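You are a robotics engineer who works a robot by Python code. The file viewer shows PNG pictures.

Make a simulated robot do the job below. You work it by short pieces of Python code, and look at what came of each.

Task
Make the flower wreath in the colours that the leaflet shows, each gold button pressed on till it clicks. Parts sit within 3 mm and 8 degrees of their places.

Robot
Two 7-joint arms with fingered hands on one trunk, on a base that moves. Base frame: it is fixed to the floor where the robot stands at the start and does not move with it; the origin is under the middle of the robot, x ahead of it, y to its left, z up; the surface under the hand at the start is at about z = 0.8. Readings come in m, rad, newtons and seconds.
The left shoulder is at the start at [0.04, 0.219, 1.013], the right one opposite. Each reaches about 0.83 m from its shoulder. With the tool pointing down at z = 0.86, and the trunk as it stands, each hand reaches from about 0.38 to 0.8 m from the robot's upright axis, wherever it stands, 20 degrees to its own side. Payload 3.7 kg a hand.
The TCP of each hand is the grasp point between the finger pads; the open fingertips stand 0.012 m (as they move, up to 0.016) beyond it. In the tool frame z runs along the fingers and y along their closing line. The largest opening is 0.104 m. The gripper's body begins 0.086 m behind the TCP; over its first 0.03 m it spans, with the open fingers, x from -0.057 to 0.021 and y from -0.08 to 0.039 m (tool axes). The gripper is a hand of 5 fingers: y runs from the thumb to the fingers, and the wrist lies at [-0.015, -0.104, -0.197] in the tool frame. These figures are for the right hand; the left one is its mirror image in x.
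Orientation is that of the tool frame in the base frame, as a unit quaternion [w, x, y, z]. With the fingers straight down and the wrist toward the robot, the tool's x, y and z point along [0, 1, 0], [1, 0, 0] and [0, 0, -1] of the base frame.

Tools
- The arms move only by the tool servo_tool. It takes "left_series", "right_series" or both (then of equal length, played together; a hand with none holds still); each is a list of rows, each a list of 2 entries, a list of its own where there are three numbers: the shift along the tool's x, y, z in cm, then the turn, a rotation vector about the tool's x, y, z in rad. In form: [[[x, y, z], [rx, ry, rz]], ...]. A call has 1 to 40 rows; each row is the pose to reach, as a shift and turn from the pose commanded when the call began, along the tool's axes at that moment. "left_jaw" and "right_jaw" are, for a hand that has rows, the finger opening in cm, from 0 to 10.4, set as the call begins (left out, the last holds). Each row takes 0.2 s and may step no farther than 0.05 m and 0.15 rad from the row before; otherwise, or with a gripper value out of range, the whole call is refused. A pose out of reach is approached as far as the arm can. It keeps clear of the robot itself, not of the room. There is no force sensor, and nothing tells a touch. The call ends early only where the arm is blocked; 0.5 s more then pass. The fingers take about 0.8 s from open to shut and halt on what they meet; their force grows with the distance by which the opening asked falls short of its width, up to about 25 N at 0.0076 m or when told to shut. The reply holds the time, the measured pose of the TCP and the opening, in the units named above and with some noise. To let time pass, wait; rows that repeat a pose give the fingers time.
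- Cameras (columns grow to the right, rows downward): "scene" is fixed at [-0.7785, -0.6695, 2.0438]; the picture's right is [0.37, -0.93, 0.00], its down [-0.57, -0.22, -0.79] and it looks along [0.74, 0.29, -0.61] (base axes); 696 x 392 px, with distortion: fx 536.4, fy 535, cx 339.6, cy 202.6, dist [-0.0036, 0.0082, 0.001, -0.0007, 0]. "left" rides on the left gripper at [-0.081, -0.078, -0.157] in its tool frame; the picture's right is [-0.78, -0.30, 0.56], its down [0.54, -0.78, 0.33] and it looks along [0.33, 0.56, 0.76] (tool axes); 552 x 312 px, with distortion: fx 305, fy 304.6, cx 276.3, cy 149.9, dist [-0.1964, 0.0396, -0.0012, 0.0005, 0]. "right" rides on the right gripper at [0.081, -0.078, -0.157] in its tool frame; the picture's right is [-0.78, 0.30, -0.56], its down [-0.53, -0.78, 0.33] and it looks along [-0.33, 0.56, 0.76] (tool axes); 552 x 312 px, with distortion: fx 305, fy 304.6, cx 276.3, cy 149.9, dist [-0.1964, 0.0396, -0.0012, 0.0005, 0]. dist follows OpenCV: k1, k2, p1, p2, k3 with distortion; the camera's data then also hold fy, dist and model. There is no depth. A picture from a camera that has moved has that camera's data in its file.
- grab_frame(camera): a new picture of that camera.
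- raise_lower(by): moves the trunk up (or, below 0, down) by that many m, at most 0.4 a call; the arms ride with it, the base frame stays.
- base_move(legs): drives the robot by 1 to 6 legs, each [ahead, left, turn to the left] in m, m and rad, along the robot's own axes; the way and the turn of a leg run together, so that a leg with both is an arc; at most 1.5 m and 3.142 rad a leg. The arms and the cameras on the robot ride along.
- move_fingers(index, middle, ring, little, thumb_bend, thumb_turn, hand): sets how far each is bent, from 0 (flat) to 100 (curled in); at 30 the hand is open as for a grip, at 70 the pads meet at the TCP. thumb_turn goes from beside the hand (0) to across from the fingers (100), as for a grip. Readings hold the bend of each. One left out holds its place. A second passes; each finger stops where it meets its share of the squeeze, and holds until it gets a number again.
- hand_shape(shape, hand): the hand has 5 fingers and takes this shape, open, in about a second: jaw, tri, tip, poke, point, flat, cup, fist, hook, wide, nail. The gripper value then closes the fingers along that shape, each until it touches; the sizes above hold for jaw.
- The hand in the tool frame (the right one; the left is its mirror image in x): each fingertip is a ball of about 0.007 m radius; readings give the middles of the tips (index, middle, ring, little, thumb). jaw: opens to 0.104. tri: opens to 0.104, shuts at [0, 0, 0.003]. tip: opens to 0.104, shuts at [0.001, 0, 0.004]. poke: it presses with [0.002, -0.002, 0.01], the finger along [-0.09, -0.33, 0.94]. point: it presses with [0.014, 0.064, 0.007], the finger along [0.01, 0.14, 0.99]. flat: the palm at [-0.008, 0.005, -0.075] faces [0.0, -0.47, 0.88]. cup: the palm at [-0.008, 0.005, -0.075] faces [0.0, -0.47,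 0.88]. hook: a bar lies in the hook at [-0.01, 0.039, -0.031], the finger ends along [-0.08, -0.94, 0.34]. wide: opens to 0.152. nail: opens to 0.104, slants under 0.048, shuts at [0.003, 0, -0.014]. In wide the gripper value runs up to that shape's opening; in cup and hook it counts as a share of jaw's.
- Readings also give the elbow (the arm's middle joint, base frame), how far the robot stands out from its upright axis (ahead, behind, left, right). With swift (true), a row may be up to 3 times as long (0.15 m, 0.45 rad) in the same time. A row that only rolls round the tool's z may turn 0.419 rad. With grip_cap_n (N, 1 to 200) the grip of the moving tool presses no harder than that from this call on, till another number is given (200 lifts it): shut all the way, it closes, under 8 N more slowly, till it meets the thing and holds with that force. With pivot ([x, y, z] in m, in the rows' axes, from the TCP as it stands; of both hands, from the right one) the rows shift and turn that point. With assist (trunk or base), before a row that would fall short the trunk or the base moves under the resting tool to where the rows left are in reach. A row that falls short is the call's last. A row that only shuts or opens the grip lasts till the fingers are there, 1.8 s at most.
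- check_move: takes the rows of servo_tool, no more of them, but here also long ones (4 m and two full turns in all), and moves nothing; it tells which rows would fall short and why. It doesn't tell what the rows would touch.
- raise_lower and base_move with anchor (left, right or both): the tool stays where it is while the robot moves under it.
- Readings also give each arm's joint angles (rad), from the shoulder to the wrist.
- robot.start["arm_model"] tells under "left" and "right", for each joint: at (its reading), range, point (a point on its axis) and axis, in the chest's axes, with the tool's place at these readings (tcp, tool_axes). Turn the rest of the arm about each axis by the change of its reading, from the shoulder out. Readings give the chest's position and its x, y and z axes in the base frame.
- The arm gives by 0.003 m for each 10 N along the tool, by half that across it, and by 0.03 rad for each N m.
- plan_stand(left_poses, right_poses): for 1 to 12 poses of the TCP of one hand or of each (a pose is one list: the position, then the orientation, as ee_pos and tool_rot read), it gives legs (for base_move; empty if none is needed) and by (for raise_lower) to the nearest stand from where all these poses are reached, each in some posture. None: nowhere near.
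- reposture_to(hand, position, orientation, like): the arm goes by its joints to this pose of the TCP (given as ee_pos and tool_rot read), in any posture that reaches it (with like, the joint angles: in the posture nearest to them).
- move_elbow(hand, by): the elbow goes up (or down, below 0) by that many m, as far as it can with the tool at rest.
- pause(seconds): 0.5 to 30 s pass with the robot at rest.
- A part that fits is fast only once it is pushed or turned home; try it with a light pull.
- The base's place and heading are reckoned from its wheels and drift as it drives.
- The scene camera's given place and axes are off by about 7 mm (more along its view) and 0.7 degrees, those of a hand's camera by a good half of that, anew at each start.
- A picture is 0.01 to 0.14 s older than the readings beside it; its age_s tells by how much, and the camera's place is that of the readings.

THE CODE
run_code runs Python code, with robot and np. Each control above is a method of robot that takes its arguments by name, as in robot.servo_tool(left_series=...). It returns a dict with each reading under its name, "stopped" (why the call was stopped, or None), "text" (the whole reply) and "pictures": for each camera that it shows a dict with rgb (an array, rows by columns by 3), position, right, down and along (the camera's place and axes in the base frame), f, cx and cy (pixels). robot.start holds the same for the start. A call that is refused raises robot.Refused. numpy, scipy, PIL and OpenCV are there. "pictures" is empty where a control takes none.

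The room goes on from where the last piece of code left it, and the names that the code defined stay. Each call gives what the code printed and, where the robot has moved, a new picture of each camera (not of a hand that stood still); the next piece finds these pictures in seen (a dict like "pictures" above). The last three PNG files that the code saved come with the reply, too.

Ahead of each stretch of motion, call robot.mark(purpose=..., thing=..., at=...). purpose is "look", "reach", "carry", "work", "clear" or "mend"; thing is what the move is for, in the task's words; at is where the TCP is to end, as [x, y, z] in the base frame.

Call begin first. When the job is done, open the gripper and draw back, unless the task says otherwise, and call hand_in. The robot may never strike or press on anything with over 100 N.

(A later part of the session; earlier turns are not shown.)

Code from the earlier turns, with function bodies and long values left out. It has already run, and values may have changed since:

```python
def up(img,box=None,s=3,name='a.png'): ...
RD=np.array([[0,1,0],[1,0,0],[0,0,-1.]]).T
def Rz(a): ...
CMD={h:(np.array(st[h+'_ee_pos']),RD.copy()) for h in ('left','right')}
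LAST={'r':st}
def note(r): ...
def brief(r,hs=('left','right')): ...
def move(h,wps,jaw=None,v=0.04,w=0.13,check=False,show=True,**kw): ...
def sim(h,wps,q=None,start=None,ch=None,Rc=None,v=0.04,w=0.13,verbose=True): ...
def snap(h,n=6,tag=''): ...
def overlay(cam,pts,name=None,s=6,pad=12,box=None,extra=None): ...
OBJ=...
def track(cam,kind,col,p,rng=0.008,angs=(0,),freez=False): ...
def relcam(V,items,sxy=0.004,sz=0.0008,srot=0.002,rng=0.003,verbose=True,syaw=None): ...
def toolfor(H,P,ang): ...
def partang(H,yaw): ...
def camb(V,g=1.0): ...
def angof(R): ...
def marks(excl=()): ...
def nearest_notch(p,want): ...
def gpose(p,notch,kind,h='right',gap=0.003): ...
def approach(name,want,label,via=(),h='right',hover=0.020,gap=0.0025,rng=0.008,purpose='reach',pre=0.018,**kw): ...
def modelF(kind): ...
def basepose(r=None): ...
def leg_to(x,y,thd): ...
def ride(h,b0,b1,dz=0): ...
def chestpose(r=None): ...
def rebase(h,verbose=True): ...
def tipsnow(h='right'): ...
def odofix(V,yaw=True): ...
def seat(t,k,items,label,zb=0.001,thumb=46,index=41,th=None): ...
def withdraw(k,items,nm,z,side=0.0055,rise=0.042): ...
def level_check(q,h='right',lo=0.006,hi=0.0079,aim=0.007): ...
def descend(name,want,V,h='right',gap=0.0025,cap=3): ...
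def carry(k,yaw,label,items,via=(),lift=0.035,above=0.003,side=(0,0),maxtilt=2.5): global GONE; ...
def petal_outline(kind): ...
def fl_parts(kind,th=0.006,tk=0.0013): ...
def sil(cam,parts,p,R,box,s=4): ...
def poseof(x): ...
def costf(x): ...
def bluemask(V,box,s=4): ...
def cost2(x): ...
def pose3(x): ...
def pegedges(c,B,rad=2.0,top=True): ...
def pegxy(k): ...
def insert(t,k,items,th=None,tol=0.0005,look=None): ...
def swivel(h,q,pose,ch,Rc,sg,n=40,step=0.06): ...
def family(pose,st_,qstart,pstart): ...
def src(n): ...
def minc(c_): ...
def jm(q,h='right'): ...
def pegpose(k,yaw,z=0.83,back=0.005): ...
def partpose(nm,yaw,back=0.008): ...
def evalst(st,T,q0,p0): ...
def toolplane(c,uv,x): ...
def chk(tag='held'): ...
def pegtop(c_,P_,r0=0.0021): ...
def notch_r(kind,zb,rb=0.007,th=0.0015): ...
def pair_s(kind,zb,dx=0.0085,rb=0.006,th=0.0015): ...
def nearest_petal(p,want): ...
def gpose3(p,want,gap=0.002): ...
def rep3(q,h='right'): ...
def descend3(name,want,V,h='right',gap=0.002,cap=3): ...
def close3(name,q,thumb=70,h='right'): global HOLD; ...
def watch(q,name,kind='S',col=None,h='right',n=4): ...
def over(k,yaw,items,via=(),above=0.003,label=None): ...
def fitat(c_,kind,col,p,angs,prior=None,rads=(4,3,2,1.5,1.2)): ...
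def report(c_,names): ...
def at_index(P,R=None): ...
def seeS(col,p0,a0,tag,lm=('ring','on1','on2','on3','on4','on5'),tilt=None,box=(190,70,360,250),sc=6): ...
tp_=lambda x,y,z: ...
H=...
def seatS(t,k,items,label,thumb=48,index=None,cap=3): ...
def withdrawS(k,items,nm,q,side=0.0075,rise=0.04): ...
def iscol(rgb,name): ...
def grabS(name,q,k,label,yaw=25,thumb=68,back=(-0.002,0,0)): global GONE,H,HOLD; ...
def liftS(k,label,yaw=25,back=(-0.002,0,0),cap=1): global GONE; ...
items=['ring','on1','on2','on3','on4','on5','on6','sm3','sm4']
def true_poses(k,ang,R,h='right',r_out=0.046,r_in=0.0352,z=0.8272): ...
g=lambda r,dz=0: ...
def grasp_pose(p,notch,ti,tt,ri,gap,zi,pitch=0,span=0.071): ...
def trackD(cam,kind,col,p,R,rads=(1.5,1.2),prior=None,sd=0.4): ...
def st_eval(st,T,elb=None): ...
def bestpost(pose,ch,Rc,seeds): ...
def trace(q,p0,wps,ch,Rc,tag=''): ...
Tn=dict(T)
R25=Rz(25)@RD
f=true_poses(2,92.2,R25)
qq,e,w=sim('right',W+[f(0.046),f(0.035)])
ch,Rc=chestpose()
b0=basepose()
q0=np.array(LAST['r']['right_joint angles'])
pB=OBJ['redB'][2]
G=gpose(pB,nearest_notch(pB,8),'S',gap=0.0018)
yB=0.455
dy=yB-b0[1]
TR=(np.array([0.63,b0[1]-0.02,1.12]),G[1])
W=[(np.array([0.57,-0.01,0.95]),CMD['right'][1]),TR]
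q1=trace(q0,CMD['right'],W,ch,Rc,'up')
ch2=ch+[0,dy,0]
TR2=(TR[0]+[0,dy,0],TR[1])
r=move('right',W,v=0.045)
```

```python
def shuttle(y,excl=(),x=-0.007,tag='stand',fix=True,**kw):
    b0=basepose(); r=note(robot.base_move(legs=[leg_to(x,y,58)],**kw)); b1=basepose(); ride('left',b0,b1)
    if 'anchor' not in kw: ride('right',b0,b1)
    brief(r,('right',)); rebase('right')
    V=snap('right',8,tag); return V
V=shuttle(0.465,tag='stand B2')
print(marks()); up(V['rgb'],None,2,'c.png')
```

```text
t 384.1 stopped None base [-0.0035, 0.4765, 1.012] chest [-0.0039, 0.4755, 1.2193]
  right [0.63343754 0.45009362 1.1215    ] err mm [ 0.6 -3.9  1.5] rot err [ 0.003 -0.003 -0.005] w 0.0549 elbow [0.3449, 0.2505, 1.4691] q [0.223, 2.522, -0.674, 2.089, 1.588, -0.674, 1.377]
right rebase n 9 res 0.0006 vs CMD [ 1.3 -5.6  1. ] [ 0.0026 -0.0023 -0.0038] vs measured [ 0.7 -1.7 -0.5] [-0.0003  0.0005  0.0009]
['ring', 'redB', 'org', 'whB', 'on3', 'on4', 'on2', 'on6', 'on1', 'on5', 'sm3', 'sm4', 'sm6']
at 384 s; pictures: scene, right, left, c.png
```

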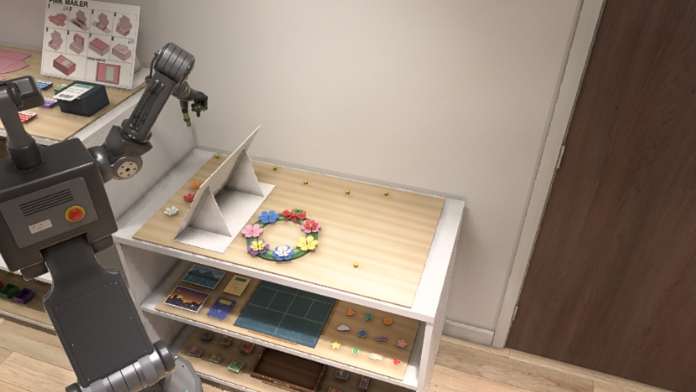

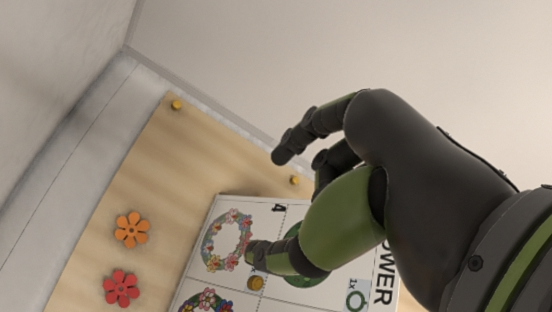

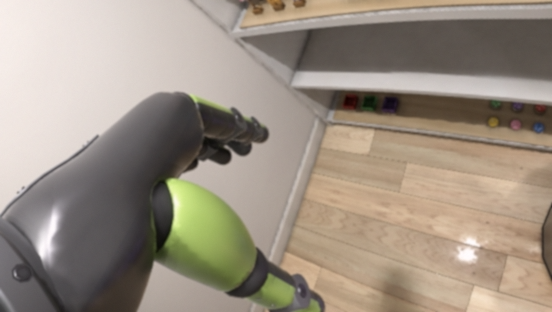

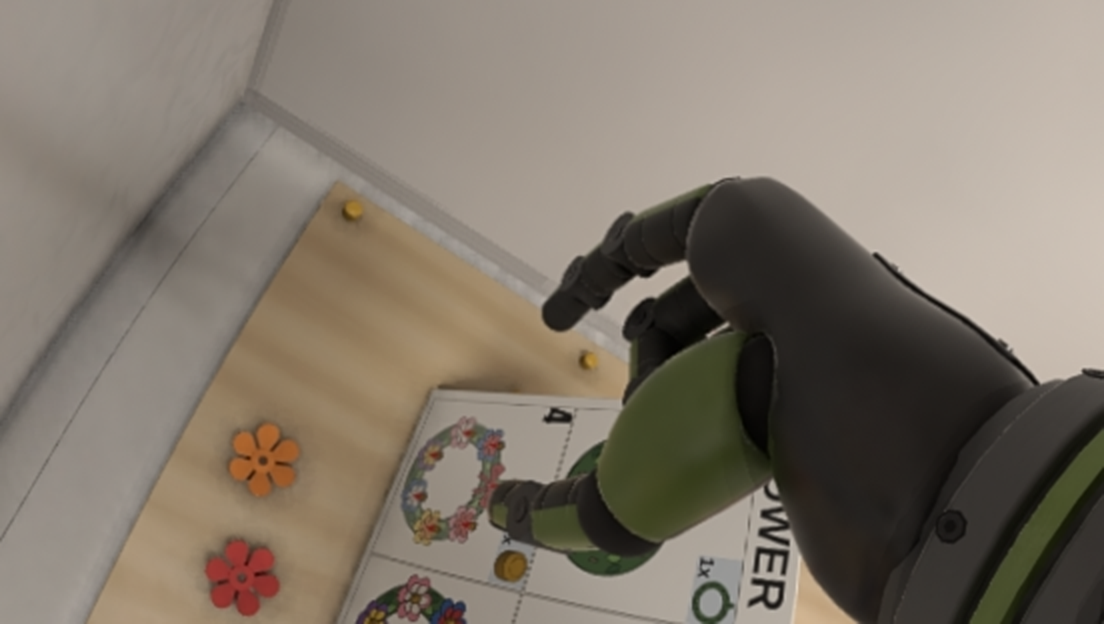

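```python
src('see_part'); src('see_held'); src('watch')
c_=camb(V)
for nm in ('redB','org'):
    kind,col,p=OBJ[nm][:3]; q=fitat(c_,kind,col,p[:3],tuple(np.degrees(p[3])+np.array([-10,0,10])))
    print(nm,((q['p']-p[:3])*1000).round(1),round(angof(q['R']),1),round(np.degrees(p[3]),1),round(q['rms'],2),q['ok'].sum())
ch,Rc=chestpose(); q2=trace(np.array(LAST['r']['right_joint angles']),CMD['right'],[(G[0]+[0.02,0.005,0.14],G[1]),G],ch,Rc,'down')
```

```text
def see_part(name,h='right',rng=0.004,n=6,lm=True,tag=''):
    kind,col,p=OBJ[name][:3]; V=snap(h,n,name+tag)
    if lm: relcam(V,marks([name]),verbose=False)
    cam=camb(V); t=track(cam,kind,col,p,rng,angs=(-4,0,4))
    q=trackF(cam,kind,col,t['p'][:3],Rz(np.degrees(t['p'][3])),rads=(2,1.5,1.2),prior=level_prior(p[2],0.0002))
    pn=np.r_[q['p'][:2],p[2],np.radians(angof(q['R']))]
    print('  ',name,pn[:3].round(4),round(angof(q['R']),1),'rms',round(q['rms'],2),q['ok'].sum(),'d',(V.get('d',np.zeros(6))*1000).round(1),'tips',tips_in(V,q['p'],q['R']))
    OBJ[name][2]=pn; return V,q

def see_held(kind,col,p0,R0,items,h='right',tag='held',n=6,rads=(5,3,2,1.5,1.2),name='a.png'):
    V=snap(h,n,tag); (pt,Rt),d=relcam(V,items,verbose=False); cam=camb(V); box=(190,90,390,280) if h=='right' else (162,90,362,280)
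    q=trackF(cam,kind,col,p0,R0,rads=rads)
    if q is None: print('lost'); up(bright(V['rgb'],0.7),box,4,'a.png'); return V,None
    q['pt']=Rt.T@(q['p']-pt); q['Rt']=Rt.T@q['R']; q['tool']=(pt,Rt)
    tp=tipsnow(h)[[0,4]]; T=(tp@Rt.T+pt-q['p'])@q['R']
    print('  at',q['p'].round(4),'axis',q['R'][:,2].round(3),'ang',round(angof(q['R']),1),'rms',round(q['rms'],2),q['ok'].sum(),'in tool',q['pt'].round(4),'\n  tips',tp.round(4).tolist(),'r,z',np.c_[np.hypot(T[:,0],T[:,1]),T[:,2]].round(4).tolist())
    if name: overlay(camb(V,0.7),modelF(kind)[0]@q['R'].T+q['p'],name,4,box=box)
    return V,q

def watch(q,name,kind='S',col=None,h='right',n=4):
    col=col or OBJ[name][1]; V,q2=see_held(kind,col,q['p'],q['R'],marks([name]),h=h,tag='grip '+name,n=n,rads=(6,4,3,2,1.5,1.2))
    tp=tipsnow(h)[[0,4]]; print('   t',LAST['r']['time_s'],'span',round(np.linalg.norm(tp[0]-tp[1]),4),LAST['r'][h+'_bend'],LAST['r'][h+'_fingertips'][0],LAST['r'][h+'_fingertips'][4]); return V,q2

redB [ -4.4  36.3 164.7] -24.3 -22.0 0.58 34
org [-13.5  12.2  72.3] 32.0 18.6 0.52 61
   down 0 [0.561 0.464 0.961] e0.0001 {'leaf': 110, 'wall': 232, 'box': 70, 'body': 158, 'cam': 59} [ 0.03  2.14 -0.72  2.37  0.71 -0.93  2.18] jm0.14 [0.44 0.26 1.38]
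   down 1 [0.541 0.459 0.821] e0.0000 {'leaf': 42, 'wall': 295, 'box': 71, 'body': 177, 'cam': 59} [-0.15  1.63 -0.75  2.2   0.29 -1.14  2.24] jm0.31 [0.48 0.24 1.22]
at 384 s; pictures: none, as the robot has not moved
```

```python
for nm in ('redB','org'):
    kind,col,p=OBJ[nm][:3]; t=track(c_,kind,col,p,0.02,angs=(-8,-4,0,4,8)); print(nm,((t['p'][:3]-p[:3])*1000).round(1),np.degrees(t['p'][3]).round(1),np.degrees(p[3]).round(1),{k:t[k] for k in t if k in('rms',)})
X=np.vstack([modelF('S')[0]@Rz(np.degrees(OBJ[n][2][3])).T+OBJ[n][2][:3] for n in ('redB','org')])
overlay(c_,X,'a.png',5,box=(70,190,200,312))
```

```text
redB [2.1 9.7 0. ] -22.4 -22.0 {'rms': np.float64(0.2794674982847998)}
org [ 1.8  9.1 -0. ] 18.6 18.6 {'rms': np.float64(0.24132847666436183)}
at 384 s; pictures: a.png
```

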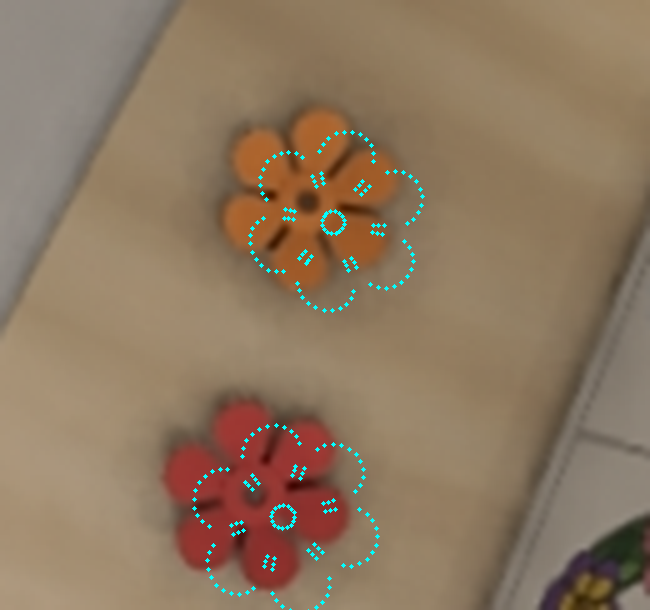

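```python
relcam(V,['redB','org'],sxy=0.02,syaw=0.003,rng=0.016); odofix(V,yaw=False)
print(LAST['r']['right_bend'])
V,q=approach('redB',8,'small red flower',via=[(G[0]+[0.02,0.005,0.14],G[1],0.045)],gap=0.0018)
```

```text
landmarks [('redB', 66), ('org', 66)] rms 0.23 d [-1.9 -9.2  0.6  0.   0.2  2.3]
  ODO [ 0.0001 -0.0069  0.    ] 0.076
[50.0, 100.0, 100.0, 100.0, 47.0, 100.0]
right err 0.0001 {'leaf': 0.04, 'wall': 0.237, 'box': 0.07, 'body': 0.159, 'table': 0.105, 'cam': 0.059} q [-0.25  1.6  -0.62  2.19  0.31 -1.17  2.2 ] elbow [0.478 0.229 1.215]
t 386.5 stopped None base [-0.0036, 0.4765, 1.012] chest [-0.0031, 0.4743, 1.217]
  right [0.54215189 0.45733633 0.8414    ] err mm [ 0.8 -1.8  0. ] rot err [ 0.    -0.003  0.001] w 0.0549 elbow [0.4767, 0.2336, 1.2339] q [0.063, 1.667, -0.908, 2.248, 0.347, -1.166, 2.203]
   redB [0.5462 0.4618 0.8144] -22.2 rms 0.33 118 d [-0.6 -0.3 -0.5  0.2  0.8  2.7] tips [(0.0274, 30.7, 0.0218), (0.0418, 27.3, 0.0234)]
  tips [[0.0077, 0.0323, 0.0049], [-0.0101, -0.0068, -0.0571], [0.0001, -0.0367, 0.0029]]
  free fit [-0.3  0.2  0.5]
  at [0.5459 0.462  0.8151] axis [0.013 0.004 1.   ] ang -22.3 rms 0.33 116 in tool [0.0028 0.004  0.0072] 
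  tips [[0.0068, 0.0322, 0.0049], [0.0, -0.0368, 0.0029]] r,z [[0.0285, 0.0028], [0.0409, 0.0038]]
  hub depth in the tool 0.0072
  at [0.5462 0.4617 0.8144] axis [-0.004  0.011  1.   ] ang -22.3 rms 0.35 113 in tool [0.0018 0.0044 0.0068] 
  tips [[0.0068, 0.0322, 0.0044], [0.0, -0.0368, 0.0024]] r,z [[0.0283, 0.0025], [0.0412, 0.0046]]
  hub depth in the tool 0.0068
at 388 s; pictures: scene, right, a.png
```

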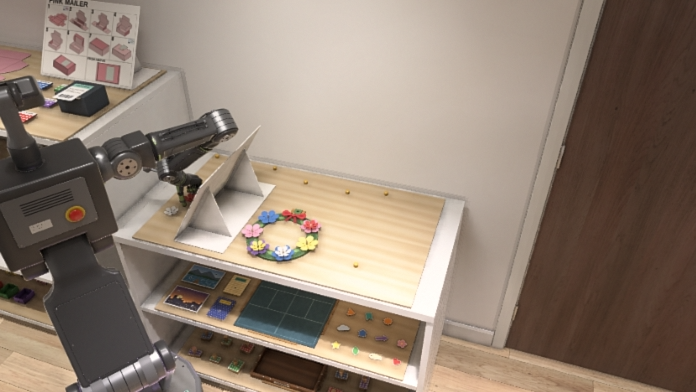

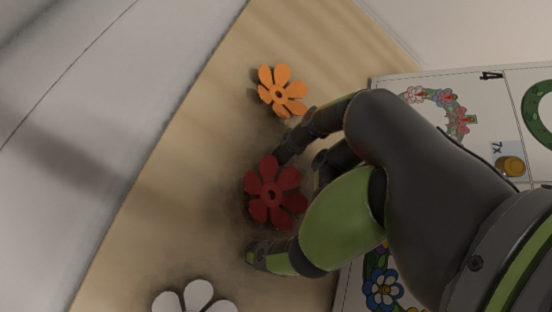

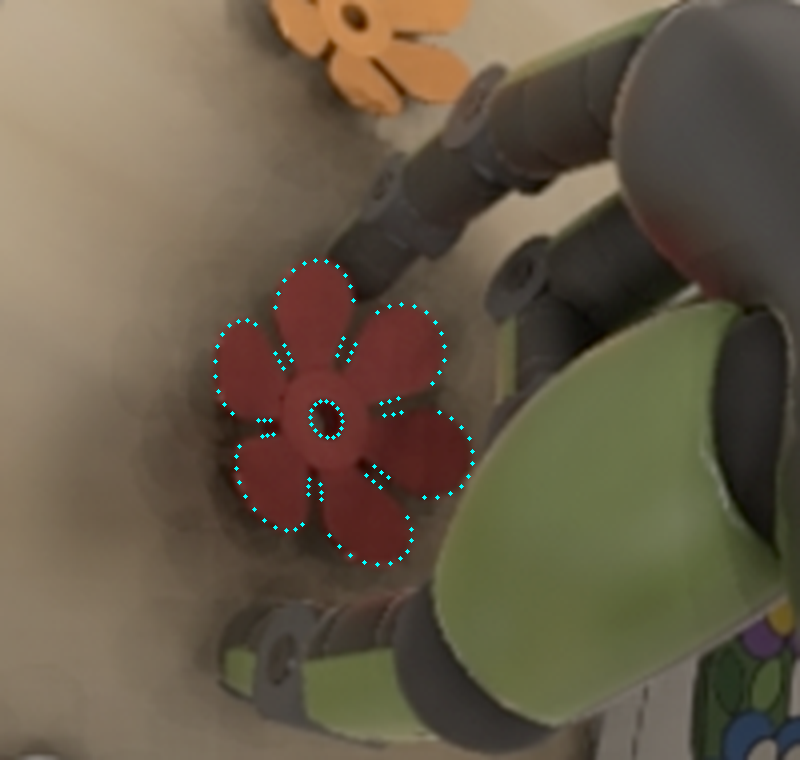

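```python
V,q=grabS('redB',q,1,'small red flower',back=(-0.002,0,0))
```

```text
at [0.5496 0.462  0.816 ] axis [0.072 0.057 0.996] ang -21.4 rms 0.4 73 in tool [0.0019 0.0081 0.0056] 
  tips [[0.0068, 0.0332, 0.0044], [-0.002, -0.0168, 0.0034]] r,z [[0.0254, 0.0034], [0.0253, 0.0002]]
   t 389.4 span 0.0508 [50.0, 100.0, 100.0, 100.0, 60.0, 100.0] [0.0074, 0.0316, 0.0053] [-0.0017, -0.0223, 0.0027]
no landmarks
  at [0.5487 0.4627 0.8228] axis [0.111 0.047 0.993] ang -22.1 rms 0.41 98 in tool [0.0021 0.0087 0.0051] 
  tips [[0.0068, 0.0332, 0.0044], [-0.001, -0.0168, 0.0034]] r,z [[0.0247, 0.0037], [0.0257, -0.0012]]
  tilt change 2.3 [ 0.2  0.6 -0.5] [49.0, 100.0, 100.0, 100.0, 67.0, 100.0]
391.0 [0.0068, 0.0326, 0.0049] [-0.002, -0.0163, 0.0037]
at 391 s; pictures: scene, right, a.png
```

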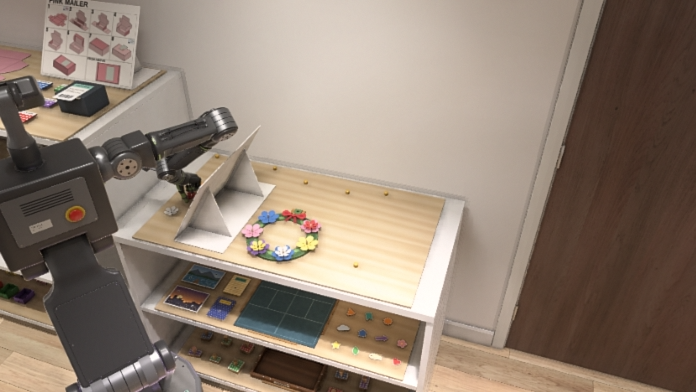

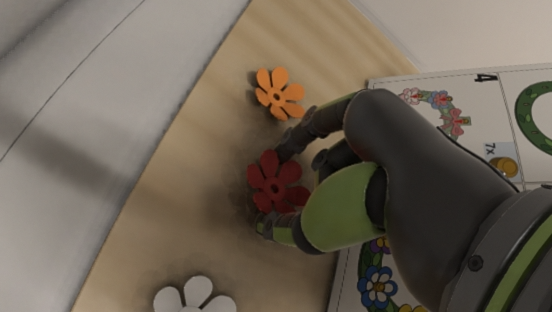

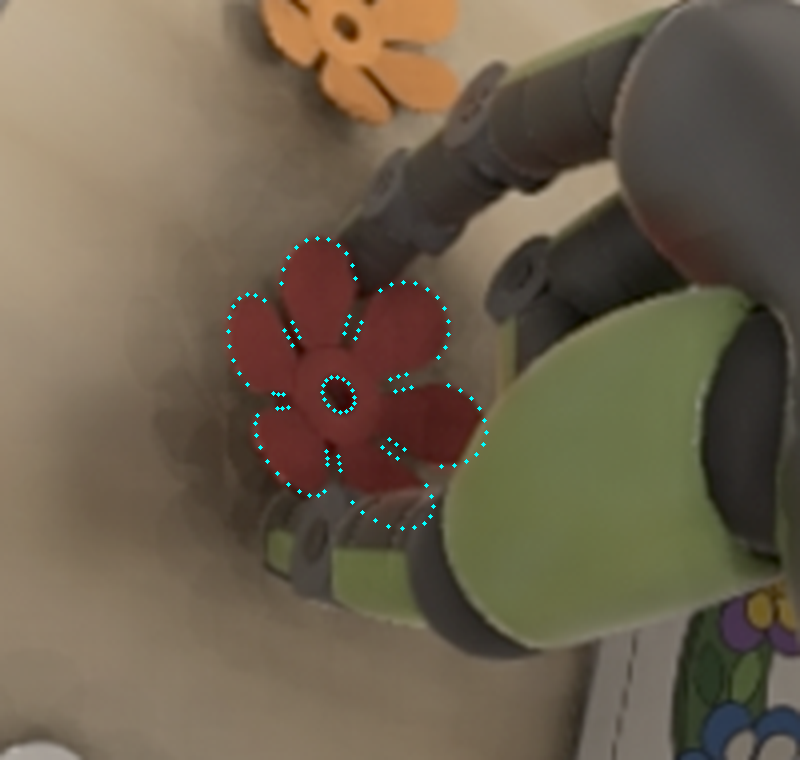

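```python
p_,R_=CMD['right']
r=move('right',[(p_+[0,0,0.006],R_),(p_+[0.002,0,0.018],R_),(p_+[0.004,0.001,0.036],R_)],show=False)
V,q=chk(); print(r['time_s'],r['right_fingertips'][0],r['right_fingertips'][4])
```

```text
no landmarks
  at [0.5532 0.4632 0.8585] axis [0.102 0.043 0.994] ang -21.9 rms 0.32 96 in tool [0.002  0.0087 0.0053] 
  tips [[0.0068, 0.0332, 0.0044], [-0.001, -0.0158, 0.0044]] r,z [[0.0247, 0.0037], [0.0246, -0.0017]]
  tilt change 0.5 [-0.1 -0.   0.2] [49.0, 100.0, 100.0, 100.0, 67.0, 100.0]
392.2 [0.0068, 0.0326, 0.0049] [-0.0008, -0.0154, 0.0057]
at 392 s; pictures: scene, right, a.png
```

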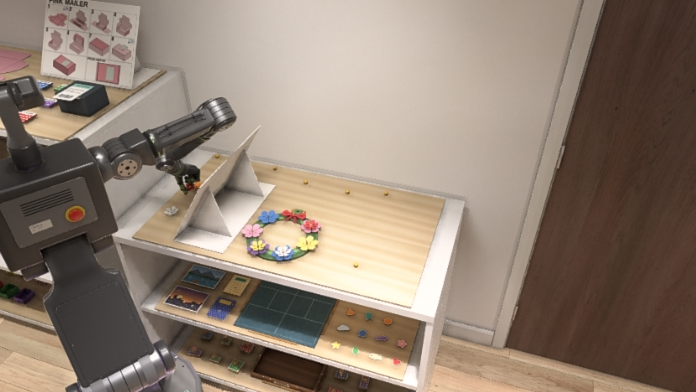

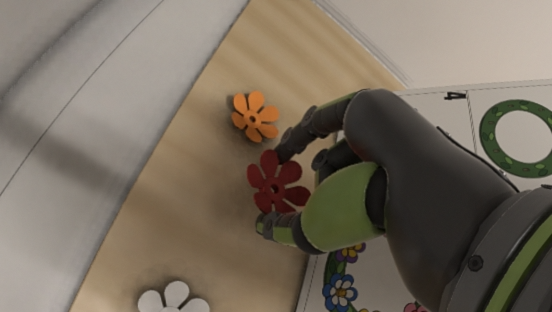

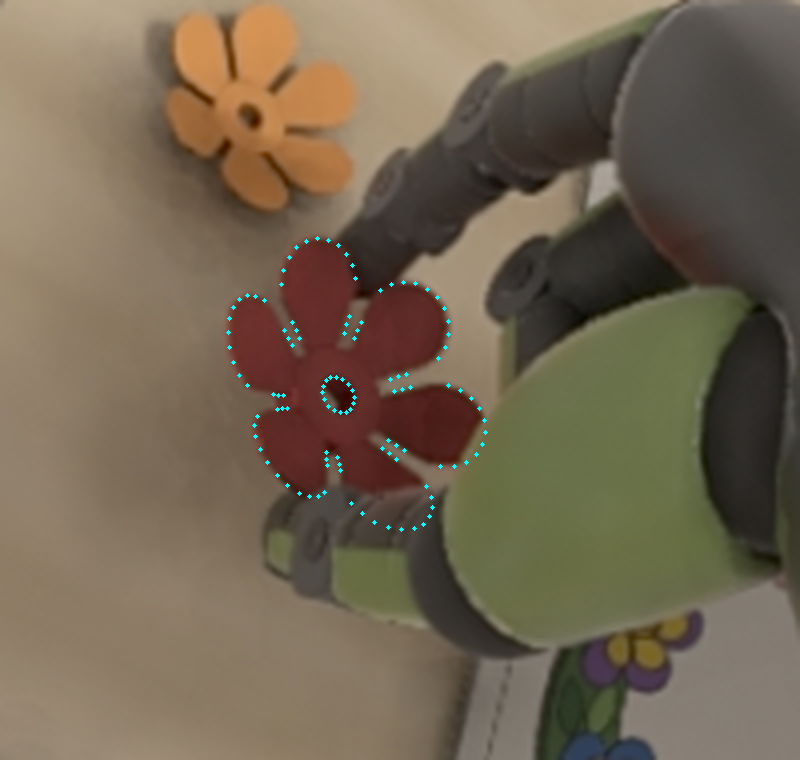

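```python
H.update(pt=q['pt'],Rt=q['Rt']); ch,Rc=chestpose(); b0=basepose(); q0=np.array(LAST['r']['right_joint angles'])
P=toolfor(H,np.r_[pegxy(1)[:2],0.835],partang(H,25)); print(P[0],P[1].round(2))
p_,R_=CMD['right']
for yR in (0.22,0.26,0.30):
    print('---',yR)
    TR=(np.array([0.63,ch[1]-0.07,1.12]),P[1]); W=[(p_+[0.012,0.0,0.10],R_),TR]
    q1=trace(q0,CMD['right'],W,ch,Rc,'up'); dy=yR-ch[1]; ch3=ch+[0,dy,0]; TR3=(TR[0]+[0,dy,0],TR[1])
    q4=trace(q1,TR3,[(np.r_[0.60,0.13,1.08],P[1]),(P[0]+[0.02,0,0.1],P[1]),P],ch3,Rc,'place')
    tix=np.array([0.0068,0.0326,0.0049]); fT=lambda r,dz=0:(np.r_[pegxy(2)[:2],0.8272]+Rz(92.2)[:,0]*r+[0,0,dz]-R25@tix,R25)
    q5=trace(q4,P,[(P[0]+[0,0,0.04],P[1]),fT(0.046,0.03),fT(0.036)],ch3,Rc,'true')
```

```text
[0.53199061 0.11918301 0.8392674 ] [[-0.41  0.91  0.08]
 [ 0.91  0.41  0.08]
 [ 0.04  0.1  -0.99]]
--- 0.22
   up 0 [0.556 0.461 0.963] e0.0000 {'leaf': 77, 'wall': 295, 'box': 73, 'body': 182, 'cam': 59} [ 0.21  2.03 -0.77  2.38  0.76 -1.06  2.05] jm0.13 [0.44 0.22 1.35]
   up 1 [0.63  0.397 1.12 ] e0.0001 {'leaf': 112, 'wall': 214, 'box': 95, 'body': 151, 'cam': 59} [ 0.53  2.52 -1.01  2.09  1.86 -0.34  0.54] jm0.05 [0.31 0.18 1.44]
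   place 0 [0.6  0.13 1.08] e0.0001 {'leaf': 102, 'wall': 236, 'box': 450, 'body': 146, 'cam': 59} [ 0.5   2.56 -1.18  2.22  1.49 -0.16  0.85] jm0.00 [ 0.3  -0.06  1.45]
   place 1 [0.552 0.119 0.939] e0.0001 {'leaf': 71, 'wall': 263, 'box': 450, 'body': 155, 'cam': 59} [ 1.19  2.31 -1.84  2.33  0.47 -0.5   1.34] jm0.18 [ 0.31 -0.15  1.29]
   place 2 [0.532 0.119 0.839] e0.0000 {'leaf': 71, 'wall': 306, 'box': 450, 'body': 178, 'cam': 59} [ 1.6   2.26 -2.39  2.21  0.06 -0.54  1.46] jm0.18 [ 0.31 -0.16  1.2 ]
   true 0 [0.532 0.119 0.879] e0.0001 {'leaf': 79, 'wall': 319, 'box': 450, 'body': 178, 'cam': 59} [ 1.43  2.28 -2.19  2.29  0.18 -0.55  1.44] jm0.22 [ 0.31 -0.16  1.23]
   true 1 [0.422 0.167 0.862] e0.0183 {'leaf': 40, 'wall': 346, 'box': 414, 'body': 111, 'cam': 59} [ 1.63  2.2  -2.55  2.51 -0.   -0.91  1.51] jm0.00 [ 0.33 -0.15  1.19]
   true 2 [0.422 0.157 0.832] e0.0000 {'leaf': 52, 'wall': 424, 'box': 417, 'body': 100, 'cam': 59} [ 1.39  1.94 -2.57  2.49 -0.27 -1.01  1.94] jm0.00 [ 0.4  -0.11  1.22]
--- 0.26
   up 0 [0.556 0.461 0.963] e0.0000 {'leaf': 77, 'wall': 295, 'box': 73, 'body': 182, 'cam': 59} [ 0.21  2.03 -0.77  2.38  0.76 -1.06  2.05] jm0.13 [0.44 0.22 1.35]
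   up 1 [0.63  0.397 1.12 ] e0.0001 {'leaf': 112, 'wall': 214, 'box': 95, 'body': 151, 'cam': 59} [ 0.53  2.52 -1.01  2.09  1.86 -0.34  0.54] jm0.05 [0.31 0.18 1.44]
   place 0 [0.6  0.13 1.08] e0.0001 {'leaf': 88, 'wall': 235, 'box': 411, 'body': 140, 'cam': 59} [ 0.72  2.56 -1.3   2.17  1.81 -0.26  0.38] jm0.00 [ 0.27 -0.06  1.41]
   place 1 [0.552 0.119 0.939] e0.0001 {'leaf': 71, 'wall': 263, 'box': 411, 'body': 147, 'cam': 59} [ 0.16  2.3  -1.55  2.27  2.22  0.58 -0.07] jm0.24 [0.4  0.02 1.41]
   place 2 [0.532 0.119 0.839] e0.0000 {'leaf': 71, 'wall': 306, 'box': 411, 'body': 194, 'cam': 59} [ 0.1   1.94 -1.6   2.15  2.32  0.82 -0.24] jm0.36 [0.45 0.01 1.31]
   true 0 [0.532 0.119 0.879] e0.0001 {'leaf': 79, 'wall': 319, 'box': 411, 'body': 203, 'cam': 59} [ 0.11  2.08 -1.59  2.24  2.29  0.77 -0.2 ] jm0.27 [0.44 0.01 1.35]
   true 1 [0.422 0.167 0.862] e0.0099 {'leaf': 37, 'wall': 346, 'box': 411, 'body': 122, 'cam': 59} [ 0.    1.91 -1.51  2.51  2.58  1.04 -0.59] jm0.00 [0.46 0.01 1.31]
   true 2 [0.422 0.157 0.832] e0.0000 {'leaf': 52, 'wall': 377, 'box': 411, 'body': 119, 'cam': 59} [-0.01  1.82 -1.54  2.46  2.57  1.11 -0.61] jm0.05 [0.47 0.01 1.28]
--- 0.3
   up 0 [0.556 0.461 0.963] e0.0000 {'leaf': 77, 'wall': 295, 'box': 73, 'body': 182, 'cam': 59} [ 0.21  2.03 -0.77  2.38  0.76 -1.06  2.05] jm0.13 [0.44 0.22 1.35]
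   up 1 [0.63  0.397 1.12 ] e0.0001 {'leaf': 112, 'wall': 214, 'box': 95, 'body': 151, 'cam': 59} [ 0.53  2.52 -1.01  2.09  1.86 -0.34  0.54] jm0.05 [0.31 0.18 1.44]
   place 0 [0.6  0.13 1.08] e0.0001 {'leaf': 69, 'wall': 229, 'box': 371, 'body': 133, 'cam': 59} [ 1.03  2.57 -1.39  2.1   1.82 -0.5   0.18] jm0.00 [ 0.25 -0.07  1.35]
   place 1 [0.552 0.119 0.939] e0.0000 {'leaf': 71, 'wall': 263, 'box': 371, 'body': 134, 'cam': 59} [ 1.29  2.52 -1.93  2.2   0.99 -0.31  0.66] jm0.04 [ 0.24 -0.09  1.28]
   place 2 [0.532 0.119 0.839] e0.0000 {'leaf': 71, 'wall': 306, 'box': 371, 'body': 132, 'cam': 59} [ 1.68  2.56 -2.3   2.08  0.66 -0.34  0.65] jm0.01 [ 0.22 -0.1   1.18]
   true 0 [0.532 0.119 0.879] e0.0001 {'leaf': 79, 'wall': 319, 'box': 371, 'body': 133, 'cam': 59} [ 1.54  2.56 -2.17  2.17  0.75 -0.35  0.67] jm0.01 [ 0.22 -0.1   1.21]
   true 1 [0.422 0.167 0.862] e0.0001 {'leaf': 29, 'wall': 346, 'box': 371, 'body': 130, 'cam': 59} [ 1.47  2.57 -2.43  2.5   0.07 -0.61  1.23] jm0.00 [ 0.22 -0.1   1.23]
   true 2 [0.422 0.157 0.832] e0.0000 {'leaf': 52, 'wall': 424, 'box': 371, 'body': 129, 'cam': 59} [ 1.54  2.57 -2.53  2.4  -0.01 -0.57  1.25] jm0.00 [ 0.22 -0.1   1.21]
at 392 s; pictures: none, as the robot has not moved
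```

```python
TR=(np.array([0.635,ch[1]-0.06,1.115]),P[1]); W=[(p_+[0.002,0,0.012],R_),(p_+[0.005,0,0.035],R_),(p_+[0.014,0.0,0.11],R_),(TR[0]-[0.006,-0.004,0.02],TR[1]),(TR[0]-[0.001,0,0.005],TR[1]),TR]
q1=trace(q0,CMD['right'],W,ch,Rc,'up')
r=move('right',W,v=0.04); V,q=chk()
```

```text
up 0 [0.546 0.461 0.875] e0.0000 {'leaf': 68, 'wall': 305, 'box': 73, 'body': 180, 'cam': 59} [ 0.1   1.75 -0.86  2.3   0.46 -1.16  2.16] jm0.22 [0.47 0.22 1.26]
   up 1 [0.549 0.461 0.898] e0.0000 {'leaf': 78, 'wall': 302, 'box': 73, 'body': 183, 'cam': 59} [ 0.13  1.83 -0.84  2.33  0.53 -1.14  2.14] jm0.19 [0.47 0.22 1.28]
   up 2 [0.558 0.461 0.973] e0.0001 {'leaf': 95, 'wall': 293, 'box': 73, 'body': 187, 'cam': 59} [ 0.22  2.06 -0.76  2.38  0.8  -1.05  2.03] jm0.13 [0.44 0.22 1.35]
   up 3 [0.629 0.411 1.095] e0.0000 {'leaf': 116, 'wall': 215, 'box': 97, 'body': 153, 'cam': 59} [ 0.33  2.54 -1.02  2.13  1.66 -0.14  0.81] jm0.02 [0.33 0.22 1.46]
   up 4 [0.634 0.407 1.11 ] e0.0001 {'leaf': 133, 'wall': 210, 'box': 202, 'body': 154, 'cam': 59} [ 0.44  2.51 -1.    2.09  1.79 -0.27  0.64] jm0.06 [0.32 0.19 1.44]
   up 5 [0.635 0.407 1.115] e0.0000 {'leaf': 136, 'wall': 209, 'box': 204, 'body': 154, 'cam': 59} [ 0.47  2.51 -0.99  2.08  1.82 -0.31  0.61] jm0.06 [0.32 0.19 1.44]
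t 395.1 stopped None base [-0.0036, 0.4765, 1.012] chest [-0.0034, 0.4742, 1.2171]
  right [0.63351712 0.40795684 1.1156    ] err mm [-1.5  0.5  0.6] rot err [ 0.     0.002 -0.005] w 0.0352 elbow [0.3213, 0.1919, 1.4364] q [0.508, 2.491, -0.99, 2.089, 1.768, -0.346, 0.639]
no landmarks
  at [0.6412 0.4136 1.1118] axis [0.011 0.012 1.   ] ang 1.8 rms 0.33 96 in tool [0.0023 0.0084 0.0048] 
  tips [[0.0068, 0.0331, 0.0048], [-0.0019, -0.0159, 0.0034]] r,z [[0.0249, 0.003], [0.0247, -0.0016]]
  tilt change 0.8 [ 0.2 -0.3 -0.5] [49.0, 100.0, 100.0, 100.0, 67.0, 100.0]
at 395 s; pictures: scene, right, a.png
```

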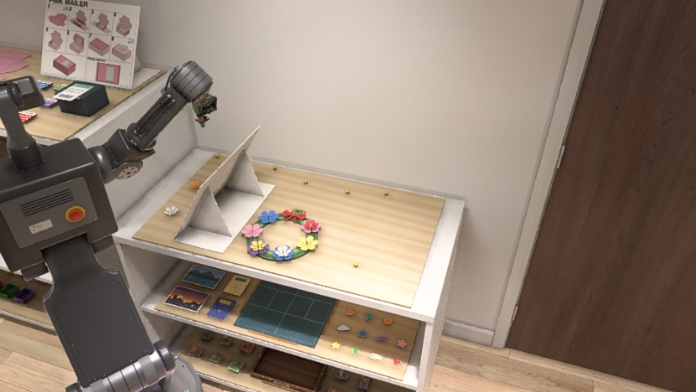

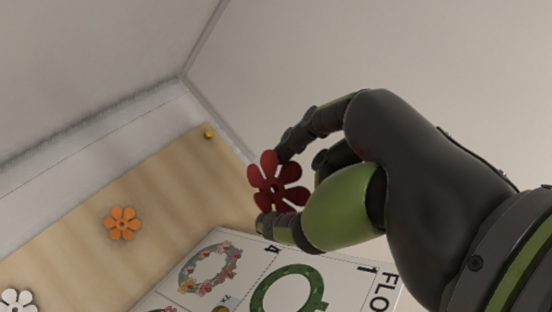

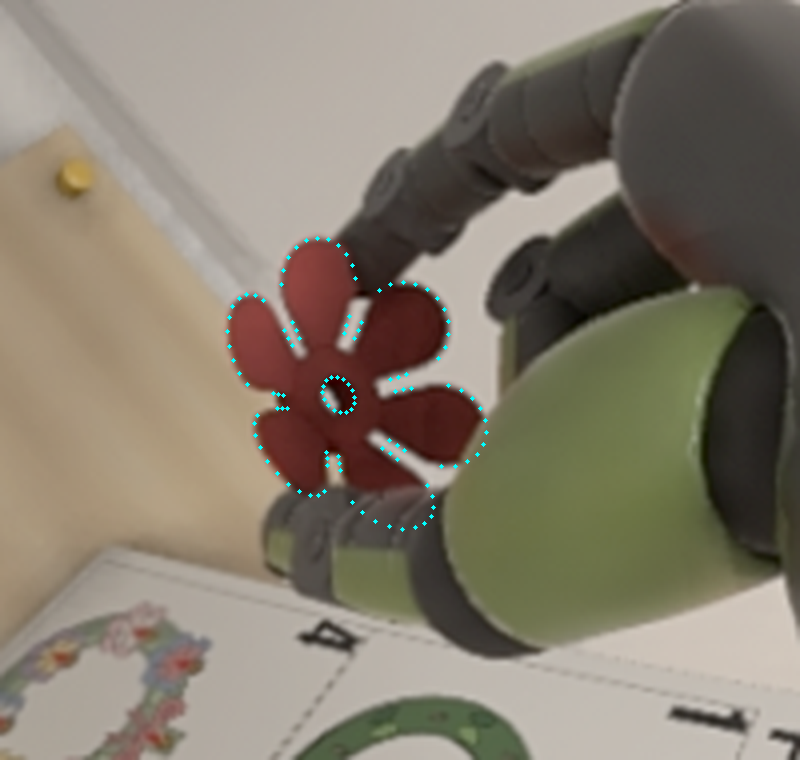

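```python
V=shuttle(0.215,tag='stand at wreath'); Vs=V
V,q=chk()
relcam(Vs,items,sxy=0.02,syaw=0.02,rng=0.016); up(Vs['rgb'],None,2,'c.png')
```

```text
t 397.6 stopped None base [-0.0047, 0.2107, 1.018] chest [-0.008, 0.2109, 1.219]
  right [0.6304582  0.14945258 1.1161    ] err mm [-3.8  4.   1.1] rot err [-0.     0.001  0.002] w 0.0352 elbow [0.3191, -0.0696, 1.4352] q [0.508, 2.491, -0.99, 2.089, 1.766, -0.346, 0.641]
right rebase n 9 res 0.0004 vs CMD [-3.6  5.4 -0.7] [-0.0018  0.0027 -0.0001] vs measured [ 0.3  1.4 -1.8] [-0.0014  0.0016 -0.0019]
no landmarks
  at [0.6376 0.1558 1.1115] axis [0.009 0.016 1.   ] ang 2.2 rms 0.31 100 in tool [0.0023 0.0083 0.0046] 
  tips [[0.0069, 0.0326, 0.0051], [-0.0006, -0.016, 0.0039]] r,z [[0.0246, 0.0025], [0.0244, -0.0023]]
  tilt change 1.0 [ 0.3 -0.4 -0.7] [49.0, 100.0, 100.0, 100.0, 67.0, 100.0]
  landmarks [('on1', 22)] rms 0.18 d [ 0.6  2.8 -0.   0.  -0.  -2.7]
at 398 s; pictures: scene, right, left, a.png, c.png
```

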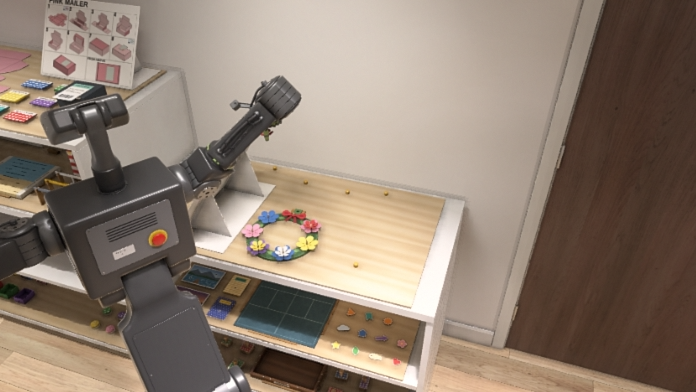

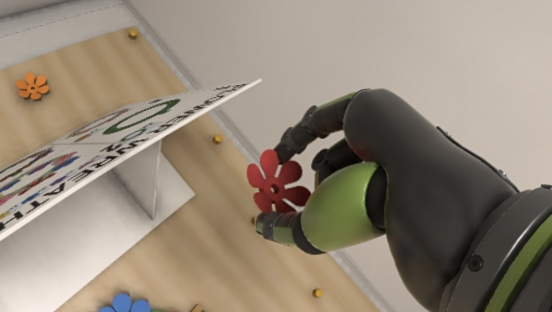

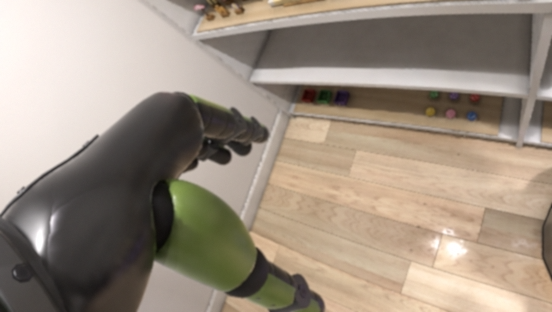

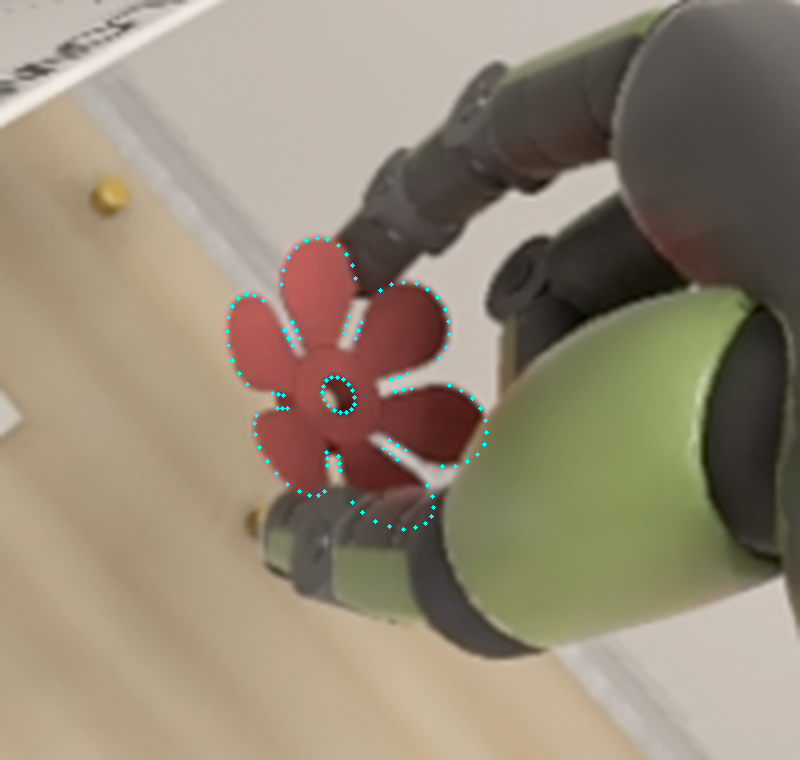

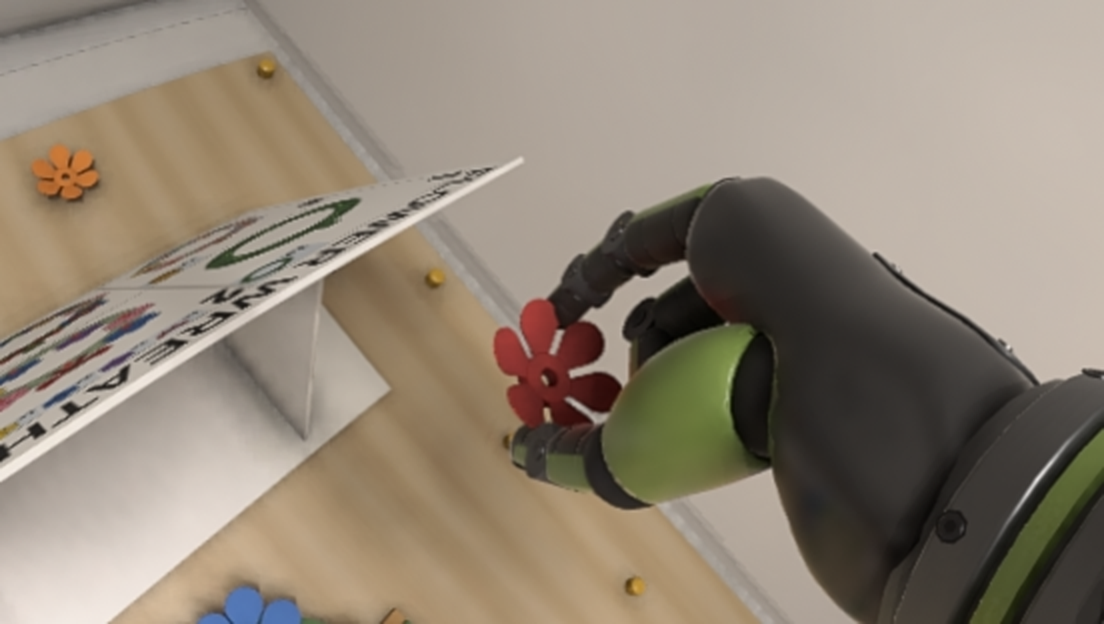

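```python
odofix(Vs,yaw=False); H.update(pt=(H['pt']+q['pt'])/2,Rt=q['Rt'])
p_,R_=CMD['right']
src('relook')
V,t=over(1,25,items,via=[(p_+[-0.002,-0.004,-0.008],R_),(p_+[-0.008,-0.015,-0.035],R_),(np.array([0.585,0.122,0.97]),R_,0.04)],label='small red flower')
```

```text
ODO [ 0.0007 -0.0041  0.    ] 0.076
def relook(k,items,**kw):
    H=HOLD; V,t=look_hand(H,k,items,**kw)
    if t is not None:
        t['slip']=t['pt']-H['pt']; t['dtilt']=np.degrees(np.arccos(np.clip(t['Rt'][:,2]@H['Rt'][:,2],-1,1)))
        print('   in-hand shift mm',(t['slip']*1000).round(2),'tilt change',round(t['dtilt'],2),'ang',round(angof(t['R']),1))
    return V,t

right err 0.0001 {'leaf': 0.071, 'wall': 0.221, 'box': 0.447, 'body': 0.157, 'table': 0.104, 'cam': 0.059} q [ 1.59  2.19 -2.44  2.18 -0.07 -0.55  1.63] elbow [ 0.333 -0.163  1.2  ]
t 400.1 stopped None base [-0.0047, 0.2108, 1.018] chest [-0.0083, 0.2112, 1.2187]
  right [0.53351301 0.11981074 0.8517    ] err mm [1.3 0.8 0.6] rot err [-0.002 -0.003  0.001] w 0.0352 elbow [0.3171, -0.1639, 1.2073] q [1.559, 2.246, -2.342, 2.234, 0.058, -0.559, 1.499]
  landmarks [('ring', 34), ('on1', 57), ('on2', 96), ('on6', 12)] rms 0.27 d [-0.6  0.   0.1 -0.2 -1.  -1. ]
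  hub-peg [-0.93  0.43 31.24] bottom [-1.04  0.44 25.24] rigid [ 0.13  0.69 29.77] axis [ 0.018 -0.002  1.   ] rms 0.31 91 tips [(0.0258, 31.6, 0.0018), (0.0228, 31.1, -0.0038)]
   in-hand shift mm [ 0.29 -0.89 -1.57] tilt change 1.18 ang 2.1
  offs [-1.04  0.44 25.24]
at 400 s; pictures: scene, right, a.png
```

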